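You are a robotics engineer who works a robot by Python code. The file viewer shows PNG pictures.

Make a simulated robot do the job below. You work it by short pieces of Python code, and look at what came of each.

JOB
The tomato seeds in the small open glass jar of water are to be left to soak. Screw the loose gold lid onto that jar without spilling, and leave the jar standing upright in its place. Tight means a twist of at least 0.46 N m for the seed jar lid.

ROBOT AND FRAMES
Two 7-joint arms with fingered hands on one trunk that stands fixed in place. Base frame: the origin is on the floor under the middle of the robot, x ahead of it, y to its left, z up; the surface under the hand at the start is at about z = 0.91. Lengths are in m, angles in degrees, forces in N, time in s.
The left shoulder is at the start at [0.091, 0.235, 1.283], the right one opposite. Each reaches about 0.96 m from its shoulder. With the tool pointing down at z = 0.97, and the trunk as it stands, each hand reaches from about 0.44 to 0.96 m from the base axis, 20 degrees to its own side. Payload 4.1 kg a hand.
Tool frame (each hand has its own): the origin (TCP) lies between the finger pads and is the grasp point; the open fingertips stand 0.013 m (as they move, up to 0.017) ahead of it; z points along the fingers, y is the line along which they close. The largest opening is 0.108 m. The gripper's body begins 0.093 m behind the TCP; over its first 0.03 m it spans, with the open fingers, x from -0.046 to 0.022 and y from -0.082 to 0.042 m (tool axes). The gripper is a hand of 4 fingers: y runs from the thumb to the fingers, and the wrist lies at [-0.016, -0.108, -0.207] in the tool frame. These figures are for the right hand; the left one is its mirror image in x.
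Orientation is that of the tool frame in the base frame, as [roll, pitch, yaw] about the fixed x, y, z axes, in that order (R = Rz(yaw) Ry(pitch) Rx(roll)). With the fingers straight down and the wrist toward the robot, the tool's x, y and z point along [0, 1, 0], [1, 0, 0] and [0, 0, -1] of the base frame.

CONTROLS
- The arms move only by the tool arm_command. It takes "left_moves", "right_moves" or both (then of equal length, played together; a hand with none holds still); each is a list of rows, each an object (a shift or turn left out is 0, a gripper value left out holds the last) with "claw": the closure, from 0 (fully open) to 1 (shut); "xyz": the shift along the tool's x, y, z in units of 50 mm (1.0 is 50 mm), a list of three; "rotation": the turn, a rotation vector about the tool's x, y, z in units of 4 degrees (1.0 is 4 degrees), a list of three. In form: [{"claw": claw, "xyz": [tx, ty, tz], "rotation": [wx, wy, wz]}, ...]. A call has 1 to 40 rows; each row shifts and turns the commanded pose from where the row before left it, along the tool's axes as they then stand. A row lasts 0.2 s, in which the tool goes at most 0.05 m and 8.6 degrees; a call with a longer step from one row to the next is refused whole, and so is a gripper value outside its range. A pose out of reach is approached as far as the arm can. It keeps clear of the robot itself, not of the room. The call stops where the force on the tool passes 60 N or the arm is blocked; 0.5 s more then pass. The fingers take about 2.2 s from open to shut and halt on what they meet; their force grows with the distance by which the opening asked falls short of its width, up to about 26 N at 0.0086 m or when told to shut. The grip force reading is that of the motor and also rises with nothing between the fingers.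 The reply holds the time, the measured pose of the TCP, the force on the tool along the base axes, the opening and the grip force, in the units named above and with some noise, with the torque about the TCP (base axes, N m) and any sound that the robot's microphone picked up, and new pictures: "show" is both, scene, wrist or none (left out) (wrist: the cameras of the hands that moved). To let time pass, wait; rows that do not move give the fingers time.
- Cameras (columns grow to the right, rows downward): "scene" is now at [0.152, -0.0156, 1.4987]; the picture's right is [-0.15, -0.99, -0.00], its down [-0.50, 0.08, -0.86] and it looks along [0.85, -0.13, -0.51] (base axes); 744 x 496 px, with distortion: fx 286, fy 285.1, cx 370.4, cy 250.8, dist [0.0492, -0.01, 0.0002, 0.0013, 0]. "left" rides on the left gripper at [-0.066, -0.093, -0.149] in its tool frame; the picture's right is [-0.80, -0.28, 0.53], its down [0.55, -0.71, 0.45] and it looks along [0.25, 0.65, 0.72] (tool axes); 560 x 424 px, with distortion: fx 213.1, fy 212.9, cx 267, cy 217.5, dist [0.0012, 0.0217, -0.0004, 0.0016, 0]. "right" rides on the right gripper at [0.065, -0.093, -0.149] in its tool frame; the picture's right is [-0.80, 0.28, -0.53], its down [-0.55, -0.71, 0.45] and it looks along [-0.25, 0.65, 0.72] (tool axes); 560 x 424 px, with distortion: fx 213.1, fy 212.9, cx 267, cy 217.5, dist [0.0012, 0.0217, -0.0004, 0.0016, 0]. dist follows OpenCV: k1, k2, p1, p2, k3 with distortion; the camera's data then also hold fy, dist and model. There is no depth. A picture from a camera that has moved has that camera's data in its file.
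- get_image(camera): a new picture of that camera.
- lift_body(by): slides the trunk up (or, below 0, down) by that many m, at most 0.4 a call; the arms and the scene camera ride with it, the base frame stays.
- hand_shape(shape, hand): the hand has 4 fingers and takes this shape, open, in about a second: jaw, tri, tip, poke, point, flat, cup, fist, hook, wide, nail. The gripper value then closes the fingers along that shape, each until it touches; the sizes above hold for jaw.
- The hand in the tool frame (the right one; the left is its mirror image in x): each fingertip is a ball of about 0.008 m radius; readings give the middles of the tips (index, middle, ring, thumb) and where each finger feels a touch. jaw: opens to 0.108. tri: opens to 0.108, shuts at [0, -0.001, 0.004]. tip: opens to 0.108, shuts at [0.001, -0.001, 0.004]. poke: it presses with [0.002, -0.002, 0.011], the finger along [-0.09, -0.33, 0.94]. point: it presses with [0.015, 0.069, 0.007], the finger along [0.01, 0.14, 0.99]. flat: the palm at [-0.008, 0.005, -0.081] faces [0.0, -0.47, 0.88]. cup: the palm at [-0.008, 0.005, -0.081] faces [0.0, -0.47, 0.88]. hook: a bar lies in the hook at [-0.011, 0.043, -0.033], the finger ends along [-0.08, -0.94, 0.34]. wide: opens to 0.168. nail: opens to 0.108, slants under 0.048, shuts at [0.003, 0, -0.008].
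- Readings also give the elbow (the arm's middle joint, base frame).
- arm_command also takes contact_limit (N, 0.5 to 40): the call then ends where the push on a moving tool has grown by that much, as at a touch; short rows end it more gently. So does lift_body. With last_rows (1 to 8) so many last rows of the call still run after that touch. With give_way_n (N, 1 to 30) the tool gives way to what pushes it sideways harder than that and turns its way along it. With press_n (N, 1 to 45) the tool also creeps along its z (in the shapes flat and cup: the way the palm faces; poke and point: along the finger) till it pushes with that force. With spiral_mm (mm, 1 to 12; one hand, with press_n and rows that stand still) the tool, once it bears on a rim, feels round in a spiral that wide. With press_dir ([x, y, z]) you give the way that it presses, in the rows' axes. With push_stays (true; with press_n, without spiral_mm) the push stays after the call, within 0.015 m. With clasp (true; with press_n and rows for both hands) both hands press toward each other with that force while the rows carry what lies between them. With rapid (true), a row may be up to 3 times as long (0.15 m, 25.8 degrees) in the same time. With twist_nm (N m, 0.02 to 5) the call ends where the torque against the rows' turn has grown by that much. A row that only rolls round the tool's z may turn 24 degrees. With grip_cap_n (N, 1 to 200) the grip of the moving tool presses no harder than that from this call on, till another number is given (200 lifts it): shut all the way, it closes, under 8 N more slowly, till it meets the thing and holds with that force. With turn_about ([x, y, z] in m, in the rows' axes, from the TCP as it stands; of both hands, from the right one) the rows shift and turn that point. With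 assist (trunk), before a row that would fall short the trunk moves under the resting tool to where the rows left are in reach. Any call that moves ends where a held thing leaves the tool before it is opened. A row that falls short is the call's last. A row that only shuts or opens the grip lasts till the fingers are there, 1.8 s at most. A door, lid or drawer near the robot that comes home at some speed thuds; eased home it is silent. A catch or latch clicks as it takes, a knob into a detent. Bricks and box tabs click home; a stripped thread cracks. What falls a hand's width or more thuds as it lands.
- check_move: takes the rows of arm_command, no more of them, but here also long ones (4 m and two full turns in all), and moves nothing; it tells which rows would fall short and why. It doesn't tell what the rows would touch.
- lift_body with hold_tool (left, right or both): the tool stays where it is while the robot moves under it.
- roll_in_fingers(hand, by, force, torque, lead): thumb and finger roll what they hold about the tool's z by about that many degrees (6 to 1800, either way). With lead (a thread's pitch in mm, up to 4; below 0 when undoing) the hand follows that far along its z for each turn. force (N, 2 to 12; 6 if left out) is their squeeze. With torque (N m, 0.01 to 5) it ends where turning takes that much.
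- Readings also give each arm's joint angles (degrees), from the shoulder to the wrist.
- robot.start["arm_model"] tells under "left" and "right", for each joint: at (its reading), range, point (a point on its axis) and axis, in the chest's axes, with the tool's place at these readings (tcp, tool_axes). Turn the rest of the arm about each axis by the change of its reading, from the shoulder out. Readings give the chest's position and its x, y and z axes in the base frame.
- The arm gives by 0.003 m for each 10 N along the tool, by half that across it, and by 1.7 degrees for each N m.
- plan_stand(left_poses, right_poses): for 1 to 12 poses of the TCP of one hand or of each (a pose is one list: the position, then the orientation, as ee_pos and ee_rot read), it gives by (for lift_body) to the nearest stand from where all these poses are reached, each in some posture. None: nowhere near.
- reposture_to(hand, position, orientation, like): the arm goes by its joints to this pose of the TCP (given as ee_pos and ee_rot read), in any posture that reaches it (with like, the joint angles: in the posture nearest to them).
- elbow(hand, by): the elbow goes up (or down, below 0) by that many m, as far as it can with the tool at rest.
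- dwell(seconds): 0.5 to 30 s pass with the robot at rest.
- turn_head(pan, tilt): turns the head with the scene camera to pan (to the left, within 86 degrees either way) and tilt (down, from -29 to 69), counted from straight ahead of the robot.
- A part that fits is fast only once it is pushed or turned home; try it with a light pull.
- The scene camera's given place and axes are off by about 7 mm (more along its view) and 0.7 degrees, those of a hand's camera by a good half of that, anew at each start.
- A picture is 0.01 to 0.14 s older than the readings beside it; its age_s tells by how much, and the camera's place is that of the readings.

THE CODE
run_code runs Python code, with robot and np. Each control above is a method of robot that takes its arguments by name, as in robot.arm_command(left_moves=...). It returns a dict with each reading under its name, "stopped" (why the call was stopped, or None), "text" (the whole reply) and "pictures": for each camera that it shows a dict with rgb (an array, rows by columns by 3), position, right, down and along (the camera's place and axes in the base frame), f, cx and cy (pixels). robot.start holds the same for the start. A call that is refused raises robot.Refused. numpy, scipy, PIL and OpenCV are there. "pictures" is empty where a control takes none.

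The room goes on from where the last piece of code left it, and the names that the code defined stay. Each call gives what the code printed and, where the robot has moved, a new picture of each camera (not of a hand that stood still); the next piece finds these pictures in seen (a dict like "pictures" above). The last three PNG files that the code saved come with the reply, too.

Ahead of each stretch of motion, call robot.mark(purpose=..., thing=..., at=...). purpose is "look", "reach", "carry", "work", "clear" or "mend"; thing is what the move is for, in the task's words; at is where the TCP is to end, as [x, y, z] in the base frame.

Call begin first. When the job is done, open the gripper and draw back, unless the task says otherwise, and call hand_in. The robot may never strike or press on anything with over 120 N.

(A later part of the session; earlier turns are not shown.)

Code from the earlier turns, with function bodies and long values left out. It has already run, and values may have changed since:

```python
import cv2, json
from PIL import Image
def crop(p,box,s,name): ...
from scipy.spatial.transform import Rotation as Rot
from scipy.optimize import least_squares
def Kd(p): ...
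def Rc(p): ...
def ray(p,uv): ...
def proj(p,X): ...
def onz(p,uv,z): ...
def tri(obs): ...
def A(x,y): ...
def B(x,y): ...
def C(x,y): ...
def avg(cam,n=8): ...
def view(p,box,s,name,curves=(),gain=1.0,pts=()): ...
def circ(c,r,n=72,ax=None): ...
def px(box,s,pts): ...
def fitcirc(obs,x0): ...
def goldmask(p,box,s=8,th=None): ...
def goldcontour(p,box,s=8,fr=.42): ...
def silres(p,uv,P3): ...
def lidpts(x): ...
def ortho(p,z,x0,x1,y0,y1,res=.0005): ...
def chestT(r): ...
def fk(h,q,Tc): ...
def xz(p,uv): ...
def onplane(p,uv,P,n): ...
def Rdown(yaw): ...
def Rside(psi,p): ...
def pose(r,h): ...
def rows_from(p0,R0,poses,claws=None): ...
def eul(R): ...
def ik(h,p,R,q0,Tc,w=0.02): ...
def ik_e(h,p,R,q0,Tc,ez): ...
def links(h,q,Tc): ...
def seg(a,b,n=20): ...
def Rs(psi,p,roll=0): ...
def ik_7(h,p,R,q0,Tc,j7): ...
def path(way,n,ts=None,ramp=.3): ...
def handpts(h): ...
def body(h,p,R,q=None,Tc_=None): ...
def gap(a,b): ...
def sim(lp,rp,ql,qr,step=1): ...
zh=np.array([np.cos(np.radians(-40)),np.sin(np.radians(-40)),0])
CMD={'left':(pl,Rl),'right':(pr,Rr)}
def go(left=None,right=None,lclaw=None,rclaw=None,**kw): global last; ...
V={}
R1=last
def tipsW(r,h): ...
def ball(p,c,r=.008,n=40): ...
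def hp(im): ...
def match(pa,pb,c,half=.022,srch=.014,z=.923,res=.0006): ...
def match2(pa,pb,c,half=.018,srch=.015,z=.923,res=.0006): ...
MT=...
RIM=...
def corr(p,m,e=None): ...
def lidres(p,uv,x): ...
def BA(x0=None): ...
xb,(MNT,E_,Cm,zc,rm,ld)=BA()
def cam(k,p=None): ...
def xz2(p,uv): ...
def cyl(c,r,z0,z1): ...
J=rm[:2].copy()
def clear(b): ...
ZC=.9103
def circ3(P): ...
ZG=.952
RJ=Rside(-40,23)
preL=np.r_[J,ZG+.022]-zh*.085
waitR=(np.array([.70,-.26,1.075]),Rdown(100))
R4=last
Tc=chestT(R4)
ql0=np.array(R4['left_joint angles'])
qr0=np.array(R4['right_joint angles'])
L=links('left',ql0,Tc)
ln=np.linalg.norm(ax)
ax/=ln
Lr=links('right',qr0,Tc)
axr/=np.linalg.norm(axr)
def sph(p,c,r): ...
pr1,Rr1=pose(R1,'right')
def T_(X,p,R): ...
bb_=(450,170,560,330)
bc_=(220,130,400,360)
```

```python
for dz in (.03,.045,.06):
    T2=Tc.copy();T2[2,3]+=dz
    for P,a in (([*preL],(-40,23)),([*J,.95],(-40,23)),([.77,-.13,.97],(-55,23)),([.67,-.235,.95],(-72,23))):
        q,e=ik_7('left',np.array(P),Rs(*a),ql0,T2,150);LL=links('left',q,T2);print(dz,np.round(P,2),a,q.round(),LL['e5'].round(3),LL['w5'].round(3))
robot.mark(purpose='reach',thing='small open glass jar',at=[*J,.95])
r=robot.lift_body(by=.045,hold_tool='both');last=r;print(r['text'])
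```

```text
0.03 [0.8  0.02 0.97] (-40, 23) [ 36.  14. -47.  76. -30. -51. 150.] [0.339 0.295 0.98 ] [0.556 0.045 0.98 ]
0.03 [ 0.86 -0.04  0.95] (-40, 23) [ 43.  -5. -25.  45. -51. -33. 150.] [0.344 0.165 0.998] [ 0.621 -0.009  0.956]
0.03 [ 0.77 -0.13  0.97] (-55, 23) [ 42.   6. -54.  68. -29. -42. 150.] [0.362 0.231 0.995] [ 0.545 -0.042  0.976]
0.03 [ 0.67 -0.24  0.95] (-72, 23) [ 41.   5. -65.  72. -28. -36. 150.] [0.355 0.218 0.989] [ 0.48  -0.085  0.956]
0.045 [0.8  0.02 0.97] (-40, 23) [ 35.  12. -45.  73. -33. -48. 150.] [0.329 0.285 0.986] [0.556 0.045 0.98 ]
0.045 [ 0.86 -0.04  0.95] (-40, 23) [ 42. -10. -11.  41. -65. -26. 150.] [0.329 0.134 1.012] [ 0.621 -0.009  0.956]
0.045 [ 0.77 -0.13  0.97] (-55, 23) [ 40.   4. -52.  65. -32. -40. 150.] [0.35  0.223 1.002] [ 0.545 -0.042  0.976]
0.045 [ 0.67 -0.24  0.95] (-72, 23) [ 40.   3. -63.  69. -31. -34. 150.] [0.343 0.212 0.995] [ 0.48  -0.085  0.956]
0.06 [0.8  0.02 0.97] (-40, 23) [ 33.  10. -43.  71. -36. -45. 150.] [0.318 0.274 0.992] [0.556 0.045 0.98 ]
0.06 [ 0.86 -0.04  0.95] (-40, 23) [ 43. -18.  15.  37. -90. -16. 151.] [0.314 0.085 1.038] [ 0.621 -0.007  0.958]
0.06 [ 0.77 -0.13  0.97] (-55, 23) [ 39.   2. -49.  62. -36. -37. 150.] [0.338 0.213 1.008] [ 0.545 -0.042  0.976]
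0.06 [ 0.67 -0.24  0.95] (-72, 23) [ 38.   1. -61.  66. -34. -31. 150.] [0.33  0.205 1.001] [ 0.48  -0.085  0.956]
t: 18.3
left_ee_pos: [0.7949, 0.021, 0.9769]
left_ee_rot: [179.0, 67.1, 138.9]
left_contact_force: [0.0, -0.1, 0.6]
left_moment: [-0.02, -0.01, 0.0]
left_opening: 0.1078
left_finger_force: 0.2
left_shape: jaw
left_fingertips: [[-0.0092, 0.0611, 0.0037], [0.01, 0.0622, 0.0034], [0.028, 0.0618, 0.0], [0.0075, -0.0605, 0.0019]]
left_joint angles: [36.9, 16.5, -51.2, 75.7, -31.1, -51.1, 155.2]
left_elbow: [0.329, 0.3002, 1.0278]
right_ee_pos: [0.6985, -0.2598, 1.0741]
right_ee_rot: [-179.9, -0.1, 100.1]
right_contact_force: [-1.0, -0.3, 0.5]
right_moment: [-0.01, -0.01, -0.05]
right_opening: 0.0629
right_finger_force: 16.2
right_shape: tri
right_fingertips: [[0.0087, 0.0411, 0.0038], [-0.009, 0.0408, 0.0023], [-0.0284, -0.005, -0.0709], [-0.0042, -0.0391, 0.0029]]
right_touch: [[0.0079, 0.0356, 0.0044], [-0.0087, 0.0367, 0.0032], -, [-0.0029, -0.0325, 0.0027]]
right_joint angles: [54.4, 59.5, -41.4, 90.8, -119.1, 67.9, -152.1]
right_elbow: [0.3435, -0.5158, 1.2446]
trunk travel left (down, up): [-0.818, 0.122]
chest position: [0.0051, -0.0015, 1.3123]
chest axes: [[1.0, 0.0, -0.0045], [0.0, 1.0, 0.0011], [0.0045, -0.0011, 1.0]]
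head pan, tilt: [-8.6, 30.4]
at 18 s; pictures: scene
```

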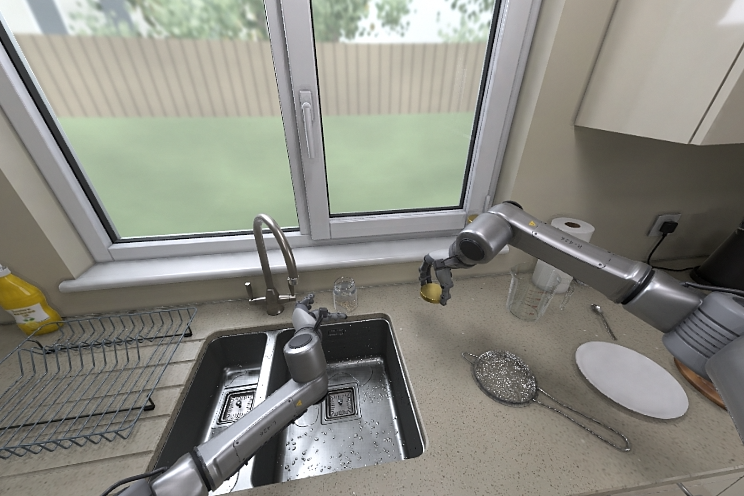

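```python
R5=last;Tc=chestT(R5)
V['l5'],V['r5']=avg('left',6),avg('right',6)
tl5=tipsW(R5,'left')
view(cam('l5'),(240,190,400,370),6,'a.png',curves=[circ(rm[:3],rm[3]),cyl(rm[:2],.037,ZC+.004,.977)]+[ball(cam('l5'),c) for c in tl5],gain=1.3)
view(cam('r5'),(60,30,220,170),7,'b.png',curves=[circ(rm[:3],rm[3]),cyl(rm[:2],.037,ZC+.004,.977)]+[ball(cam('r5'),c) for c in tl5],gain=1.3)
print(pose(R5,'left'),CMD['left'])
G=np.r_[J,.9495]+zh*.001
lp2=path([CMD['left'],(G,RJ)],6)
W=np.array([.67,-.235]);RW=Rside(-72,23)
lp3=path([(G,RJ),(G+[-.012,-.008,.014],RJ),(np.r_[(J+W)/2,.972],Rside(-56,23)),(np.r_[W,.955],RW)],16)
print(robot.check_move(left_moves=rows_from(*CMD['left'],lp2+lp3))['text'])
ql,qr=sim(lp2+lp3,[waitR]*22,np.array(R5['left_joint angles']),np.array(R5['right_joint angles']),3)
```

```text
(array([0.7949, 0.021 , 0.9769]), array([[-0.2932,  0.6452,  0.7055],
       [ 0.2558,  0.764 , -0.5923],
       [-0.9212,  0.0068, -0.3891]])) (array([0.796 , 0.0191, 0.974 ]), array([[-0.2993,  0.6428,  0.7051],
       [ 0.2512,  0.766 , -0.5917],
       [-0.9205,  0.    , -0.3907]]))
every row is in reach
left fingertips at the last pose, as now bent (base frame): [[0.73, -0.221, 0.962], [0.728, -0.214, 0.945], [0.725, -0.204, 0.93], [0.611, -0.251, 0.948]]
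0 L [0.043 0.071 0.022] [ 38  15 -51  71 -31 -50 157] R [0.293 0.143 0.152] [  55   59  -42   89 -119   67 -153] gap 0.214 0.0
3 L [0.043 0.054 0.006] [ 45   8 -52  54 -35 -43 164] R [0.293 0.143 0.152] [  55   59  -42   89 -119   67 -153] gap 0.196 0.0
6 L [0.055 0.046 0.003] [ 48   5 -53  45 -37 -40 168] R [0.293 0.143 0.152] [  55   59  -42   89 -119   67 -153] gap 0.174 0.0
9 L [0.09  0.045 0.032] [ 45   6 -53  59 -32 -47 159] R [0.293 0.143 0.152] [  55   59  -42   89 -119   67 -153] gap 0.143 0.0
12 L [0.135 0.079 0.028] [ 43   7 -56  65 -30 -44 155] R [0.293 0.143 0.152] [  55   59  -42   89 -119   67 -153] gap 0.116 0.0
15 L [0.175 0.121 0.014] [ 42   6 -60  67 -30 -38 154] R [0.293 0.143 0.152] [  55   59  -42   89 -119   67 -153] gap 0.121 0.0
18 L [0.216 0.163 0.007] [ 41   5 -64  69 -30 -35 153] R [0.293 0.143 0.152] [  55   59  -42   89 -119   67 -153] gap 0.093 0.0
21 L [0.236 0.184 0.005] [ 41   4 -65  69 -30 -35 152] R [0.293 0.143 0.152] [  55   59  -42   89 -119   67 -153] gap 0.089 0.0
at 18 s; pictures: scene, a.png, b.png
```

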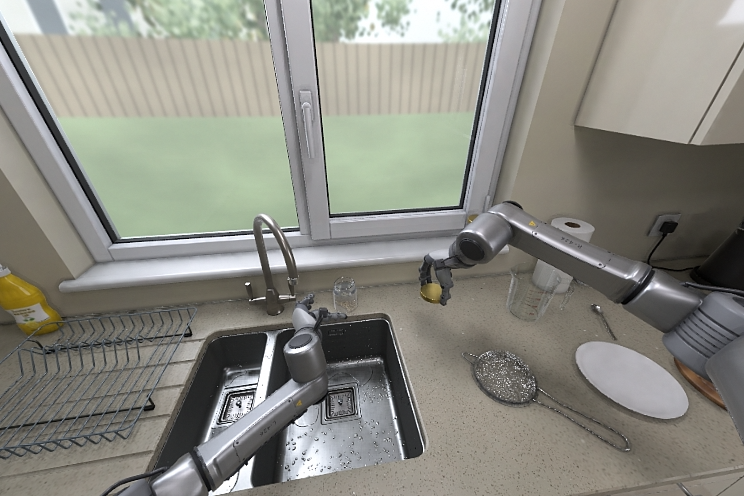

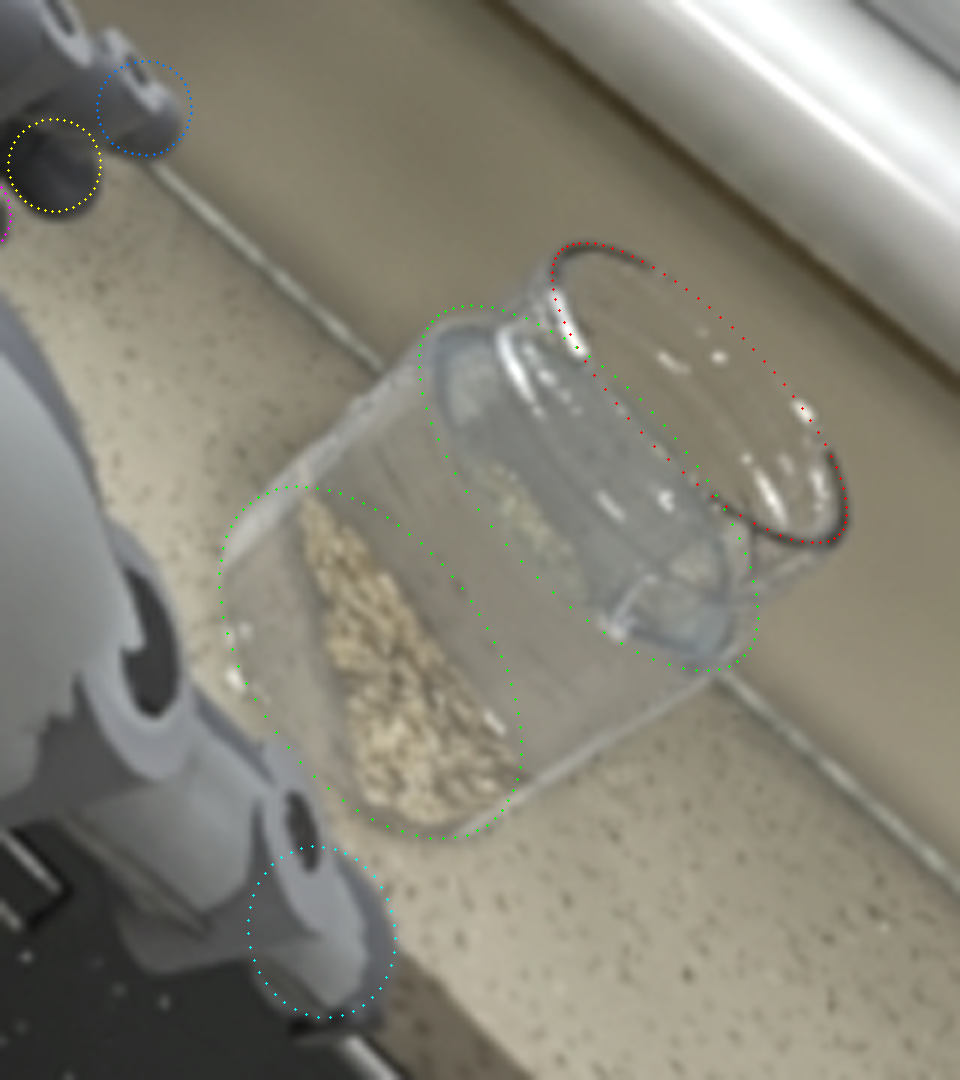

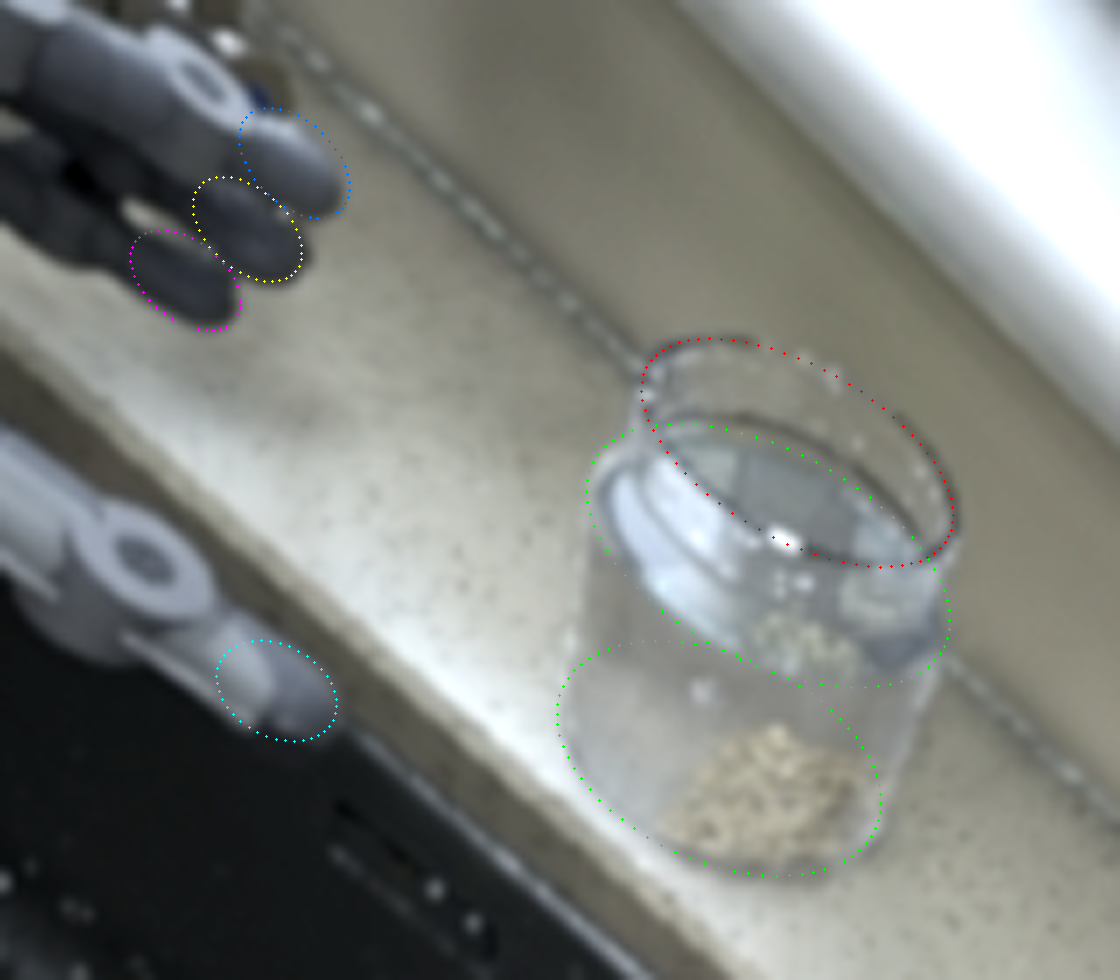

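```python
CMD['left']=pose(R5,'left');CMD['right']=pose(R5,'right')
G=np.r_[J,.9500]+zh*.0015-RJ[:,1]*.001
lp2=path([CMD['left'],(G,RJ)],7)
robot.mark(purpose='reach',thing='small open glass jar',at=G.tolist())
r=go(left=lp2)
print(r['left_ee_pos']-G)
if not r['stopped'] and np.linalg.norm(r['left_contact_force'])<3 and np.linalg.norm(np.array(r['left_ee_pos'])-G)<.003:
    r=go(left=[(G,RJ)]*3,lclaw=[1,1,1],grip_cap_n=200)
```

```text
t: 20.2
left_ee_pos: [0.8638, -0.0387, 0.9487]
left_ee_rot: [179.6, 66.7, 139.8]
left_contact_force: [0.6, 0.5, 0.4]
left_moment: [0.01, 0.04, -0.03]
left_opening: 0.1078
left_finger_force: 0.1
left_shape: jaw
left_fingertips: [[-0.0092, 0.0611, 0.0037], [0.01, 0.0622, 0.0034], [0.028, 0.0618, 0.0], [0.0075, -0.0605, 0.0019]]
left_joint angles: [46.8, 3.6, -48.3, 45.3, -39.5, -39.4, 165.3]
left_elbow: [0.3676, 0.1985, 1.0606]
right_ee_pos: [0.6986, -0.2597, 1.0747]
right_ee_rot: [-179.9, -0.1, 100.1]
right_contact_force: [0.0, -0.1, -0.5]
right_moment: [-0.05, -0.01, 0.03]
right_opening: 0.0629
right_finger_force: 15.9
right_shape: tri
right_fingertips: [[0.0087, 0.0411, 0.0038], [-0.009, 0.0408, 0.0023], [-0.0284, -0.005, -0.0709], [-0.0042, -0.0391, 0.0029]]
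right_touch: [[0.0073, 0.0358, 0.0039], [-0.0077, 0.0349, 0.0034], -, [-0.0027, -0.0333, 0.0029]]
right_joint angles: [54.5, 59.6, -41.4, 91.0, -119.1, 68.0, -152.0]
right_elbow: [0.3435, -0.5158, 1.2446]
left joints allow a turn about the tool's z of: [10.0, -120.0]
trunk travel left (down, up): [-0.818, 0.122]
chest position: [0.0054, -0.0019, 1.312]
chest axes: [[1.0, 0.0, -0.0048], [0.0, 1.0, 0.0015], [0.0048, -0.0015, 1.0]]
head pan, tilt: [-8.6, 30.4]
[ 0.0022 -0.0015 -0.0013]
t: 22.7
left_ee_pos: [0.8637, -0.039, 0.9485]
left_ee_rot: [179.5, 66.6, 139.7]
left_contact_force: [-0.9, -0.6, -0.5]
left_mean force: [-0.15, -0.3, 0.04]
left_moment: [0.01, 0.05, -0.04]
left_opening: 0.0626
left_finger_force: 26.0
left_shape: jaw
left_fingertips: [[-0.0078, 0.0409, 0.004], [0.0107, 0.0433, 0.0043], [0.0265, 0.042, 0.0005], [0.0046, -0.0409, 0.0034]]
left_touch: [[-0.0086, 0.0362, 0.003], [0.0099, 0.0381, 0.006], [0.0276, 0.0353, 0.0006], [0.0045, -0.0358, 0.0013]]
left_joint angles: [46.8, 3.6, -48.3, 45.3, -39.2, -39.4, 165.0]
left_elbow: [0.3676, 0.1985, 1.0606]
right_ee_pos: [0.6986, -0.26, 1.0746]
right_ee_rot: [-179.9, -0.1, 100.1]
right_contact_force: [0.8, -0.9, 0.1]
right_mean force: [0.04, 0.12, -0.04]
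right_moment: [0.01, 0.03, 0.0]
right_opening: 0.0629
right_finger_force: 16.4
right_shape: tri
right_fingertips: [[0.0087, 0.0411, 0.0038], [-0.009, 0.0408, 0.0023], [-0.0284, -0.005, -0.0709], [-0.0042, -0.0391, 0.0029]]
right_touch: [[0.0081, 0.0365, 0.004], [-0.0084, 0.0349, 0.0028], -, [-0.003, -0.0327, 0.0033]]
right_joint angles: [54.5, 59.5, -41.4, 91.0, -119.1, 68.0, -152.0]
right_elbow: [0.3435, -0.5158, 1.2446]
left joints allow a turn about the tool's z of: [10.0, -120.0]
trunk travel left (down, up): [-0.818, 0.122]
chest position: [0.0062, -0.0018, 1.3106]
chest axes: [[1.0, 0.0, -0.0047], [0.0, 1.0, 0.0016], [0.0047, -0.0016, 1.0]]
head pan, tilt: [-8.6, 30.4]
at 23 s; pictures: scene, left
```

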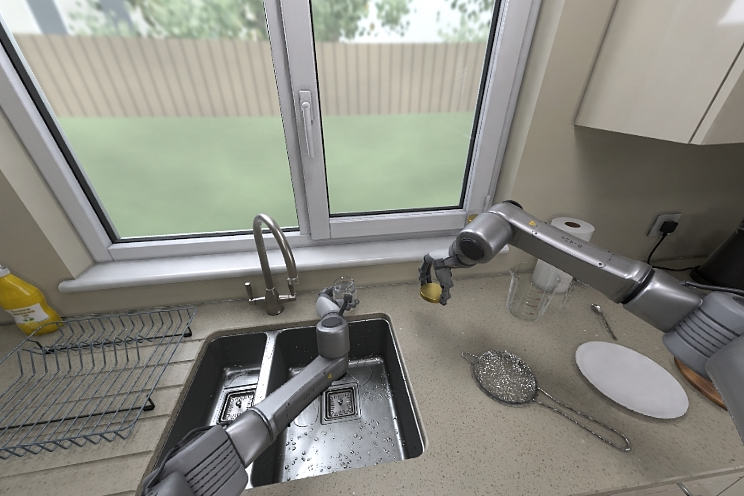

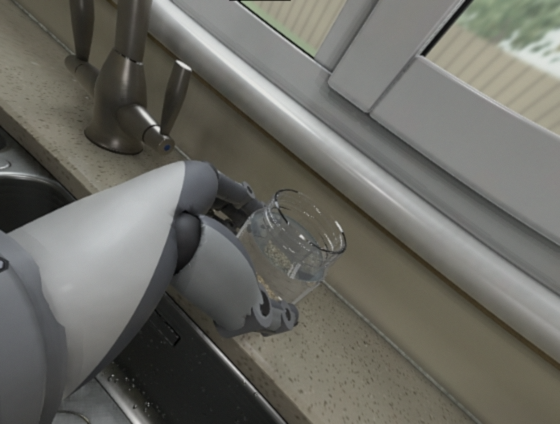

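```python
R6=last
V['l6'],V['r6']=avg('left',6),avg('right',6)
view(cam('l6'),(220,175,360,325),7,'a.png',curves=[circ(rm[:3],rm[3]),cyl(rm[:2],.037,ZC+.004,.977)],gain=1.3)
view(cam('r6'),(90,40,240,180),7,'b.png',curves=[circ(rm[:3],rm[3]),cyl(rm[:2],.037,ZC+.004,.977)],gain=1.3)
p6,Rl6=pose(R6,'left');print(T_(rm[:3],p6,Rl6),Rl6.T@[0,0,1])
```

```text
[-0.0486  0.0012 -0.0256] [-0.9178  0.0035 -0.3971]
at 23 s; pictures: a.png, b.png
```

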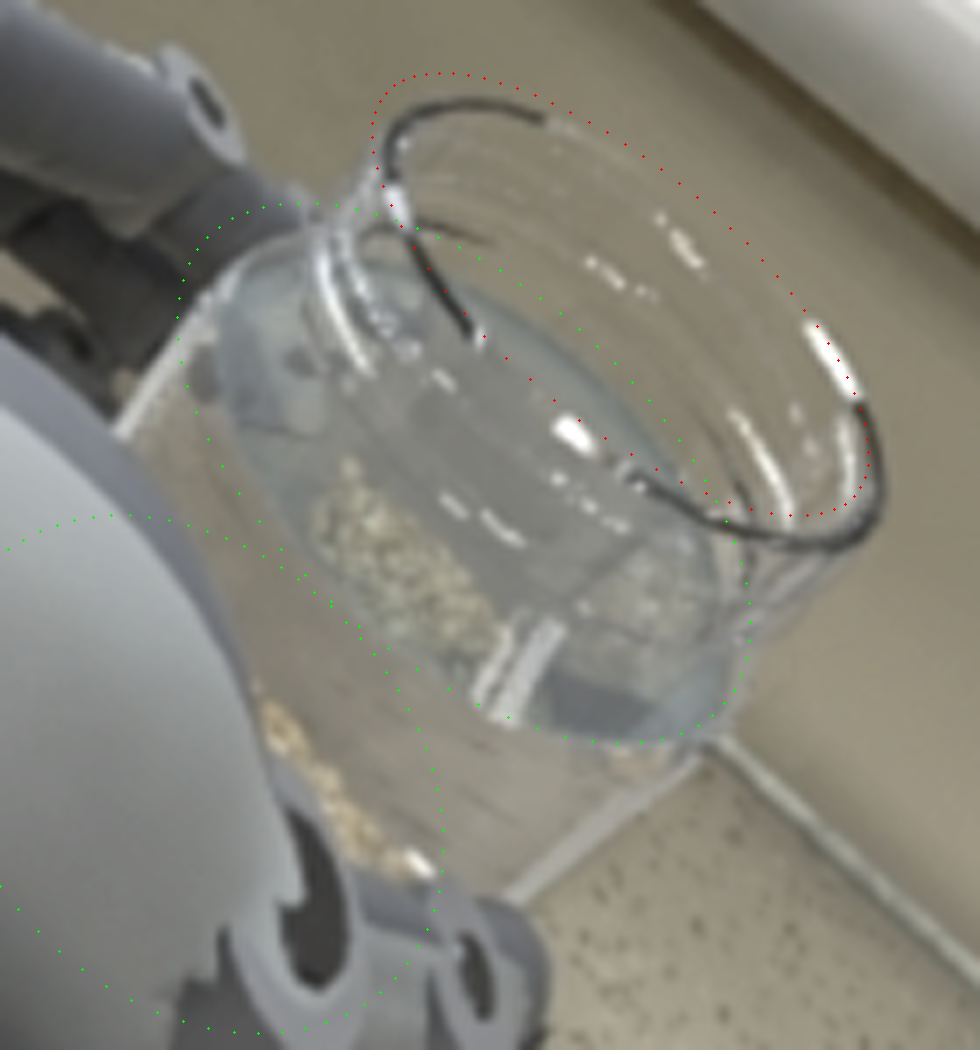

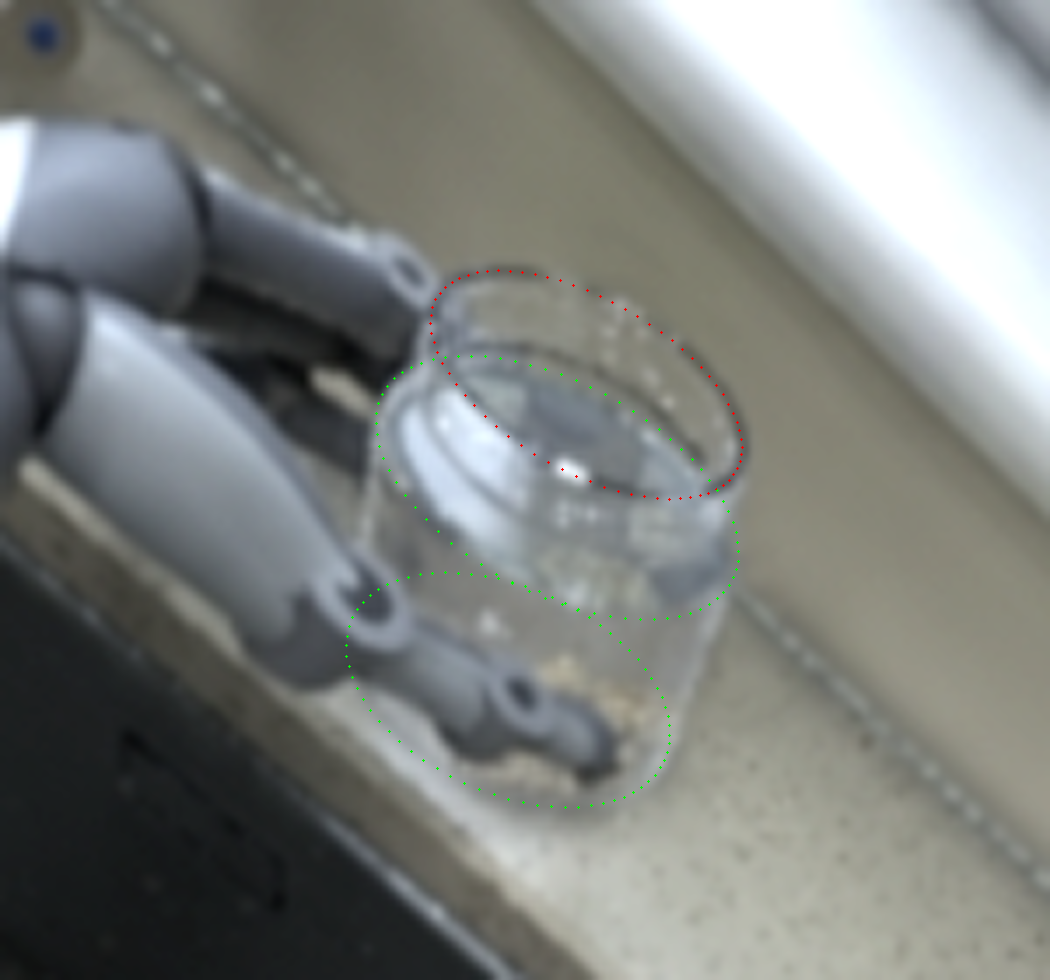

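```python
def darkline(p,P3,w=4,minc=14):
    uv=proj(p,P3);t=np.roll(uv,-1,0)-np.roll(uv,1,0);n=np.c_[t[:,1],-t[:,0]];n/=np.linalg.norm(n,axis=1)[:,None]
    g=p['rgb'].astype(np.float32).mean(2);s=np.arange(-w-3,w+3.01,.25);out=[]
    for a,b in zip(uv,n):
        q=(a+s[:,None]*b).astype(np.float32);v=cv2.remap(g,q[None,:,0],q[None,:,1],cv2.INTER_CUBIC)[0]
        c=np.minimum(v[:-24],v[24:])-v[12:-12];i=c.argmax()
        if c[i]>minc and 0<i<len(c)-1:
            j=i+12-4+v[i+12-4:i+12+5].argmin();out.append(q[j])
    return np.array(out,float)
def cres(p,uv,c,r,ax):
    Q=onplane(p,uv,c,ax);d=Q-c;Q2=c+d/np.linalg.norm(d,axis=1)[:,None]*r
    tn=np.cross(ax,d);u0=proj(p,Q2);u1=proj(p,Q2+tn*1e-2);t=u1-u0;t/=np.linalg.norm(t,axis=1)[:,None]
    return (uv-u0)[:,0]*t[:,1]-(uv-u0)[:,1]*t[:,0]
def fitrim(ps,c0,r=.0302,tilt=True,w=4,it=3,ax0=(0,0)):
    x=np.r_[c0,ax0]
    for k in range(it):
        ax=np.r_[x[3:],1];ax/=np.linalg.norm(ax)
        ob=[(p,darkline(p,circ(x[:3],r,120,ax),w if k==0 else 2)) for p in ps]
        def f(x):
            ax=np.r_[x[3:],1];ax/=np.linalg.norm(ax)
            return np.concatenate([cres(p,uv,x[:3],r,ax) for p,uv in ob]+[x[3:]*(1 if tilt else 1e4)])
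        s=least_squares(f,x,loss='soft_l1',f_scale=.3,x_scale=[.001]*3+[.01]*2);x=s.x
    print('rim',x[:3].round(4),'tilt deg',np.degrees(x[3:]).round(2),'n',[len(o[1]) for o in ob],'med',np.median(abs(s.fun)).round(2));return x
fitrim([cam('l5'),cam('r5'),cam('r1')],rm[:3])
fitrim([cam('l5'),cam('r5')],rm[:3])
fitrim([cam('r5')],rm[:3]);fitrim([cam('r6')],rm[:3])
x6=fitrim([cam('l6'),cam('r6')],rm[:3]+[-.0012,-.0018,0])
fitrim([cam('l6')],x6[:3])
ax=np.r_[x6[3:],1]
view(cam('l6'),(220,175,360,325),7,'a.png',curves=[circ(x6[:3],rm[3],ax=ax),circ(x6[:3]-ax*.03,.037,ax=ax),circ(x6[:3]-ax*.088,.037,ax=ax)],gain=1.3)
Image.fromarray(np.hstack([view(cam(k),(130,70,210,170),9,None,gain=1.8,curves=[circ([*rm[:2],ZC+.003],.037)]) for k in('r5','r6')])).save('b.png')
```

```text
rim [ 0.8618 -0.0359  1.0028] tilt deg [ 0.19 -0.27] n [60, 59, 102] med 0.24
rim [ 0.8618 -0.0358  1.0028] tilt deg [ 0.34 -0.47] n [60, 58] med 0.27
rim [ 0.8621 -0.0352  1.0031] tilt deg [0.22 0.45] n [57] med 0.16
rim [ 0.8632 -0.0346  1.0024] tilt deg [0.49 0.11] n [68] med 0.01
rim [ 0.8624 -0.0385  1.0013] tilt deg [0.25 0.08] n [71, 34] med 0.25
rim [ 0.8622 -0.0385  1.0013] tilt deg [0.43 0.13] n [71] med 0.2
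at 23 s; pictures: a.png, b.png
```

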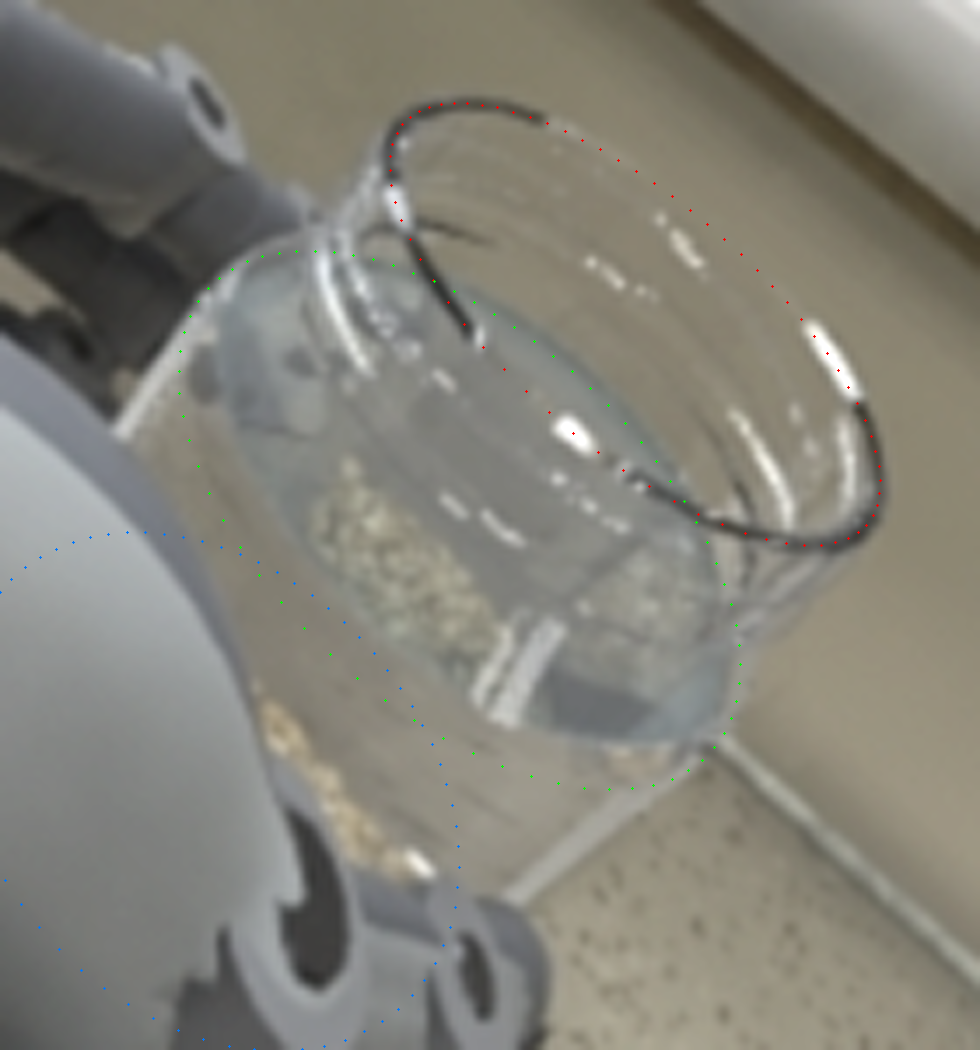

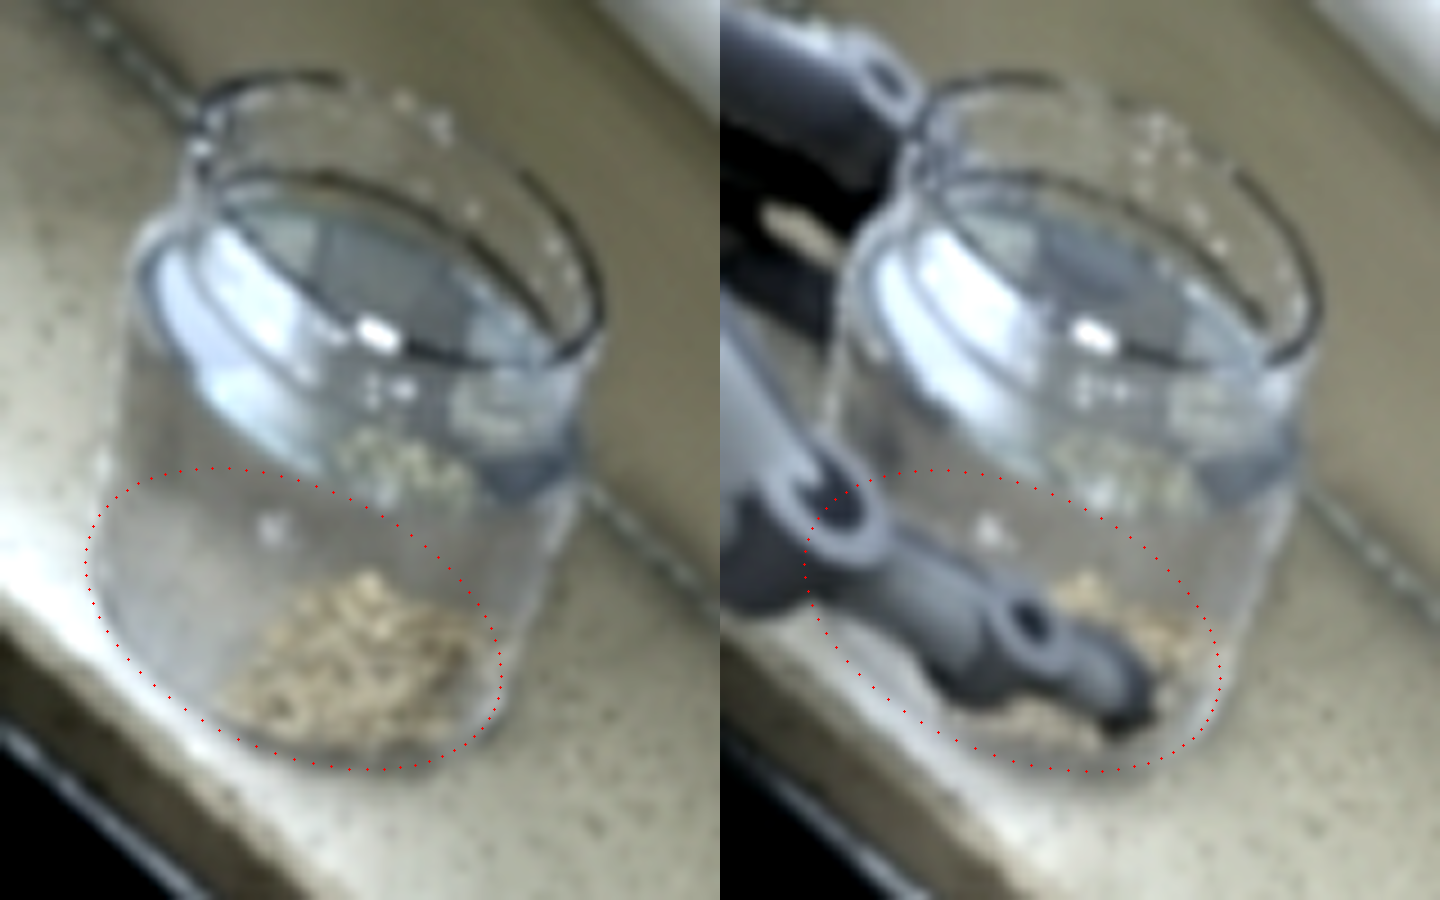

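```python
for k in ('l2','r3','s4','l4','r4','r6'):
    if k in V: globals().setdefault('VX',{})[k]=V.pop(k)
def addrim(k,c,w=4,step=4):
    x=fitrim([cam(k)],c,w=w,tilt=False);RIM[k]=darkline(cam(k),circ(x[:3],.0302,120),2)[::step]
addrim('l5',rm[:3]);addrim('r5',rm[:3]);addrim('l6',x6[:3]);addrim('r1',rm[:3]);addrim('r2',rm[:3]+[-.0005,0,-.001],w=5)
grid2=[np.array(c) for c in [(.84,.03),(.875,.03),(.905,.03),(.84,.07),(.875,.07),(.905,.07),(.91,-.105),(.835,-.095),(.875,-.1)]+[(x,y) for x in np.arange(.5,.92,.045) for y in (-.2,-.24,-.285)]+[(x,-.15) for x in (.84,.875,.91)]]
for a,b in [('l5','r5'),('l6','r5'),('l5','l6'),('r5','r1'),('r5','s0'),('r5','r0'),('l6','s0'),('l5','s0'),('r2','r1'),('r2','r5'),('l6','r1'),('l6','r2'),('l6','l0')]:
    ms=[(c,match2(cam(a),cam(b),c,srch=.008,z=ZC)) for c in grid2 if not(abs(c[0]-.87)<.055 and abs(c[1]+.15)<.055 and (a not in('l5','l6','r5') or b not in('l5','l6','r5')))];ms=[(c,m) for c,m in ms if m is not None]
    print(a,b,len(ms),np.round(np.median([m[2] for c,m in ms],0)*1000,1) if ms else '',end='; ')
    MT+=[(a,b,m[0],m[1]) for c,m in ms]
xb2,(MNT2,E2,Cm2,zc2,rm2,ld2)=BA(xb[:28])
print(list(V));print(xb2[28:].reshape(-1,6).round(1))
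```

```text
rim [ 0.8639 -0.0367  1.0016] tilt deg [-0. -0.] n [60] med 0.22
rim [ 0.8633 -0.0345  1.0022] tilt deg [0. 0.] n [58] med 0.02
rim [ 0.8627 -0.0386  1.0012] tilt deg [0. 0.] n [71] med 0.23
rim [ 0.8618 -0.0359  1.0029] tilt deg [ 0. -0.] n [102] med 0.24
rim [ 0.8598 -0.0359  1.0025] tilt deg [-0.  0.] n [65] med 0.44
l5 r5 5 [ 0.4 -2. ]; l6 r5 3 [1.6 0.2]; l5 l6 4 [-1.  -2.3]; r5 r1 3 [-0.1  0.1]; r5 s0 15 [0.1 0.6]; r5 r0 14 [-0.9  1.5]; l6 s0 0 ; l5 s0 2 [0.8 0.3]; r2 r1 0 ; r2 r5 0 ; l6 r1 0 ; l6 r2 0 ; l6 l0 0 ; 
rms 0.9472405904497065 med 0.17354378232425915
mounts [[ 0.4 -0.4 -3.  -8.  -4.   4.6]
 [-2.8 -1.3  4.5 -6.1 -1.8  6.4]
 [ 0.   1.6  2.4 -2.1  2.5 -5. ]]
zc,rim,lid [ 909.2  861.3  -36.3 1002.8   30.1  870.8 -150.6  920.6   34.1] +- [1.2 1.2 0.6 1.  0.2 1.3 0.8 1.4 0.3]
['s0', 'l0', 'r0', 's1', 'l1', 'r1', 'r2', 'l5', 'r5', 'l6']
[[-0.   0.   0.   0.2  0.2 -0. ]
 [ 0.1  0.  -0.   1.3 -0.2 -0.4]
 [ 0.2 -0.8  0.2 -0.9 -0.4 -0.8]
 [-0.  -0.   0.   0.1  0.1  0.1]
 [ 0.4 -0.  -0.5 -0.2  0.   0. ]
 [-0.4 -0.  -0.1 -0.2  0.3  0.5]
 [ 0.9  0.2  0.4  0.1 -0.3 -0. ]
 [-0.4 -0.2  0.1 -0.3  0.8 -0.4]
 [-0.2  0.1 -0.4  0.1  0.3  0.4]
 [-0.1  1.9  0.2  0.  -0.7  0.3]]
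at 23 s; pictures: none, as the robot has not moved
```

```python
MNT=MNT2
J0=np.array([.8615,-.036])
CMD['left']=pose(R6,'left');G6,RJ6=CMD['left']
def Rz(a): return Rot.from_euler('z',a,degrees=True).as_matrix()
W=np.array([.67,-.237]);RW=Rz(-32)@RJ6
GW=np.r_[W+(Rz(-32)@np.r_[G6[:2]-J0,0])[:2],G6[2]]
way=[(G6,RJ6),(G6+[-.006,-.004,.012],RJ6),((G6+GW)/2+[0,0,.022],Rz(-16)@RJ6),(GW+[.006,.007,.014],Rz(-31)@RJ6),(GW+[0,0,.006],RW)]
s=np.linspace(0,1,23)[1:];u=s**3*(10-15*s+6*s*s)
lp3=[(G6+(GW-G6)*a+[0,0,.022*min(1,np.sin(min(t/.25,1)*np.pi/2)**2)-.016*(np.sin(max(0,(t-.75)/.25)*np.pi/2)**2)],Rz(-32*a)@RJ6) for a,t in zip(u,s)]
LOFF=np.array([-.002,.0022,0])
R0r=Rdown(104)
rp3=path([CMD['right'],(np.r_[W,1.068]-R0r@LOFF,R0r)],22)
print(np.array([p for p,_ in lp3])[::3])
ck=robot.check_move(left_moves=rows_from(*CMD['left'],lp3),right_moves=rows_from(*CMD['right'],rp3))['text'];print(ck)
sim(lp3,rp3,np.array(R6['left_joint angles']),np.array(R6['right_joint angles']),4)
for ye in (-170,-200):
    ps=rp3+[(np.r_[W,1.005]-Rdown(y)@LOFF,Rdown(y)) for y in np.linspace(104,ye,17)]
    print(ye,robot.check_move(left_moves=rows_from(*CMD['left'],lp3+[(GW,RW)]*17),right_moves=rows_from(*CMD['right'],ps))['text'].split('\n')[0])
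```

```text
[[ 0.8635 -0.0392  0.9502]
 [ 0.855  -0.0481  0.9667]
 [ 0.8273 -0.0769  0.9705]
 [ 0.7834 -0.1228  0.9705]
 [ 0.7347 -0.1735  0.9705]
 [ 0.6952 -0.2147  0.9705]
 [ 0.6742 -0.2366  0.9636]
 [ 0.6703 -0.2407  0.9545]]
every row is in reach
left fingertips at the last pose, as now bent (base frame): [[0.71, -0.232, 0.962], [0.709, -0.225, 0.945], [0.705, -0.216, 0.931], [0.63, -0.253, 0.951]]
right fingertips at the last pose, as now bent (base frame): [[0.703, -0.217, 1.064], [0.709, -0.234, 1.065], [0.668, -0.263, 1.139], [0.63, -0.248, 1.065]]
0 L [0.056 0.045 0.   ] [ 48   3 -49  42 -40 -38 167] R [0.293 0.144 0.151] [  54   59  -42   89 -119   67 -153] gap 0.169 0.0
4 L [0.072 0.038 0.02 ] [ 46   4 -48  50 -36 -41 160] R [0.293 0.148 0.15 ] [  54   59  -42   90 -119   67 -153] gap 0.158 0.0
8 L [0.128 0.068 0.02 ] [ 43   4 -52  60 -33 -41 154] R [0.291 0.155 0.148] [  54   59  -42   92 -119   68 -152] gap 0.115 0.0
12 L [0.178 0.121 0.02 ] [ 41   4 -57  67 -30 -39 149] R [0.284 0.161 0.147] [  53   59  -42   94 -119   68 -152] gap 0.096 0.0
16 L [0.22  0.165 0.02 ] [ 40   3 -61  71 -28 -37 146] R [0.277 0.168 0.146] [  53   60  -42   95 -119   68 -151] gap 0.059 0.0
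20 L [0.239 0.183 0.006] [ 39   2 -62  69 -30 -34 147] R [0.273 0.172 0.145] [  53   60  -42   96 -119   68 -151] gap 0.061 0.0
21 L [0.24  0.184 0.004] [ 39   2 -62  68 -30 -34 147] R [0.273 0.172 0.145] [  53   60  -42   96 -119   68 -151] gap 0.062 0.0
-170 every row is in reach
-200 every row is in reach
at 23 s; pictures: scene
```

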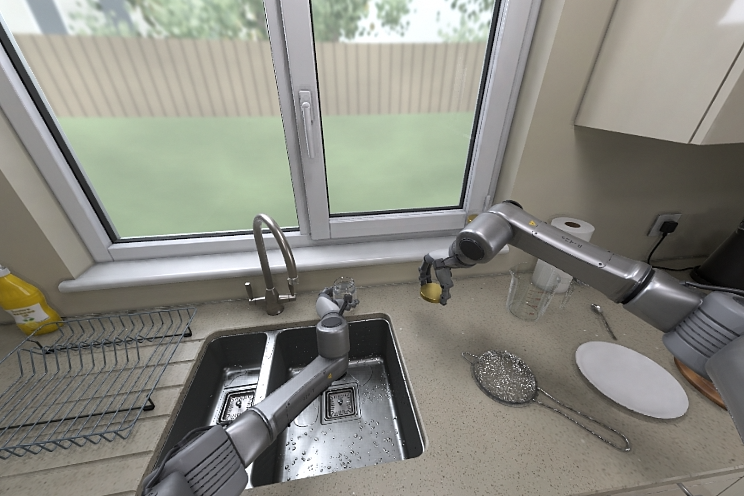

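```python
robot.mark(purpose='carry',thing='small open glass jar',at=GW.tolist())
r=go(lp3,rp3)
R7=r
V7={'l':avg('left',5),'r':avg('right',5)}
p7,Rl7=pose(r,'left')
rimT=Rl6.T@(x6[:3]-p6)
x7=fitrim([cam('l',V7['l'])],p7+Rl7@rimT)
print(Rl7.T@(x7[:3]-p7),rimT)
```

```text
t: 27.6
left_ee_pos: [0.6696, -0.2396, 0.9565]
left_ee_rot: [179.9, 67.0, 108.3]
left_contact_force: [0.6, 0.7, -3.5]
left_moment: [0.0, 0.01, 0.05]
left_opening: 0.0593
left_finger_force: 26.3
left_shape: jaw
left_fingertips: [[-0.009, 0.0396, 0.0036], [0.0099, 0.042, 0.0045], [0.0265, 0.042, 0.0005], [0.0046, -0.0409, 0.0034]]
left_touch: [[-0.0084, 0.0357, 0.0029], [0.0104, 0.0378, 0.0053], [0.0271, 0.0363, 0.0012], [0.0045, -0.0368, 0.0017]]
left_joint angles: [38.7, 2.4, -62.3, 71.1, -29.9, -35.6, 147.3]
left_elbow: [0.3207, 0.2004, 1.017]
right_ee_pos: [0.6675, -0.2348, 1.0679]
right_ee_rot: [-179.9, 0.0, 103.6]
right_contact_force: [-0.1, 0.2, 0.1]
right_moment: [-0.03, 0.01, -0.02]
right_opening: 0.0629
right_finger_force: 15.4
right_shape: tri
right_fingertips: [[0.0081, 0.041, 0.0037], [-0.009, 0.0408, 0.0023], [-0.0284, -0.005, -0.0709], [-0.0042, -0.0391, 0.0029]]
right_touch: [[0.0076, 0.0359, 0.0038], [-0.0082, 0.036, 0.0038], -, [-0.003, -0.0331, 0.0036]]
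right_joint angles: [53.2, 60.3, -42.0, 97.6, -119.6, 68.4, -149.7]
right_elbow: [0.3351, -0.5184, 1.2429]
left joints allow a turn about the tool's z of: [10.0, -120.0]
right joints allow a turn about the tool's z of: [330.0, -10.0]
trunk travel left (down, up): [-0.818, 0.122]
chest position: [0.0063, -0.0031, 1.3106]
chest axes: [[1.0, 0.0, -0.0048], [0.0, 1.0, 0.0019], [0.0048, -0.0019, 1.0]]
head pan, tilt: [-8.6, 30.4]
rim [ 0.6706 -0.2376  1.0051] tilt deg [0.56 1.5 ] n [45] med 0.2
[-0.0441  0.0016 -0.0205] [-0.0479 -0.0003 -0.0222]
at 28 s; pictures: scene, right, left
```

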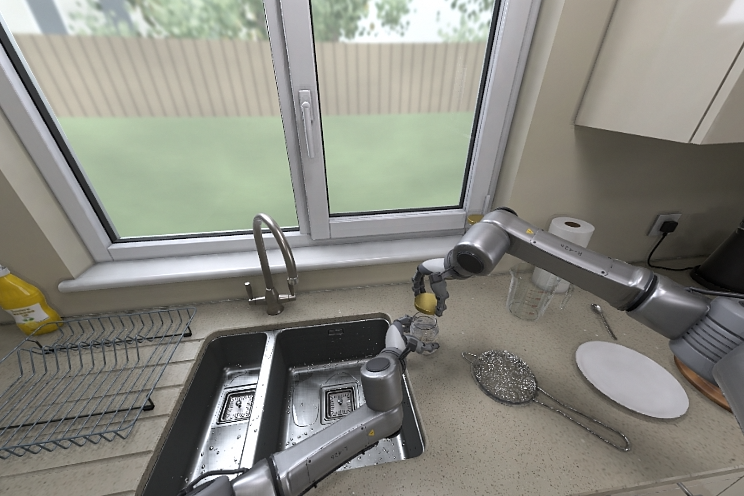

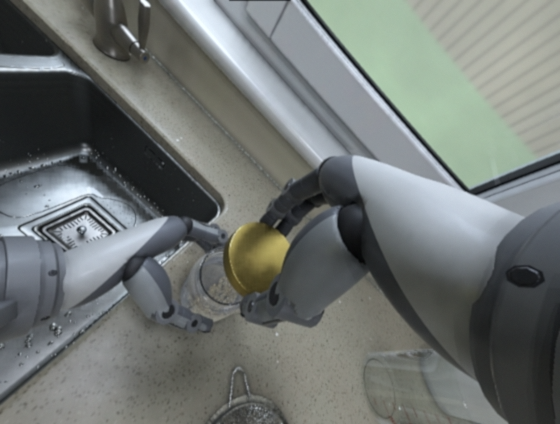

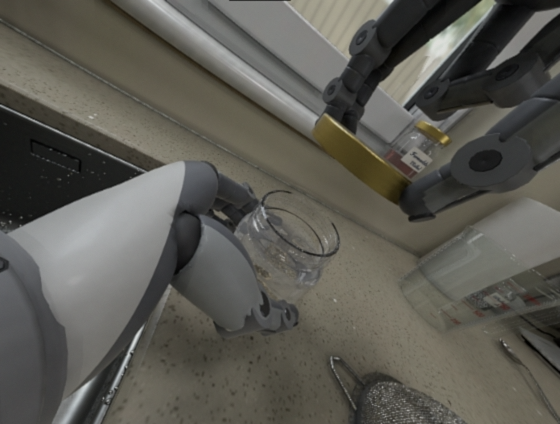

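```python
ax=np.r_[x7[3:],1]
cv=[circ(x7[:3],.0302,ax=ax),circ(x7[:3]-ax*.03,.037,ax=ax),circ(x7[:3]-ax*.088,.037,ax=ax)]
view(cam('l',V7['l']),(220,175,360,325),7,'a.png',curves=cv,gain=1.6)
view(cam('r',V7['r']),(160,210,290,340),8,'b.png',curves=cv,gain=1.4)
view(cam('l',V7['l']),(295,85,455,235),7,'c.png',gain=1.6)
fitrim([cam('l',V7['l']),cam('r',V7['r'])],x7[:3],ax0=x7[3:],w=3)
fitrim([cam('l',V7['l'])],x7[:3],ax0=x7[3:],w=3)
```

```text
rim [ 0.6679 -0.2357  1.0053] tilt deg [-2.16  3.25] n [50, 8] med 0.25
rim [ 0.6661 -0.2343  1.0057] tilt deg [-2.96  4.36] n [60] med 0.14
at 28 s; pictures: a.png, b.png, c.png
```

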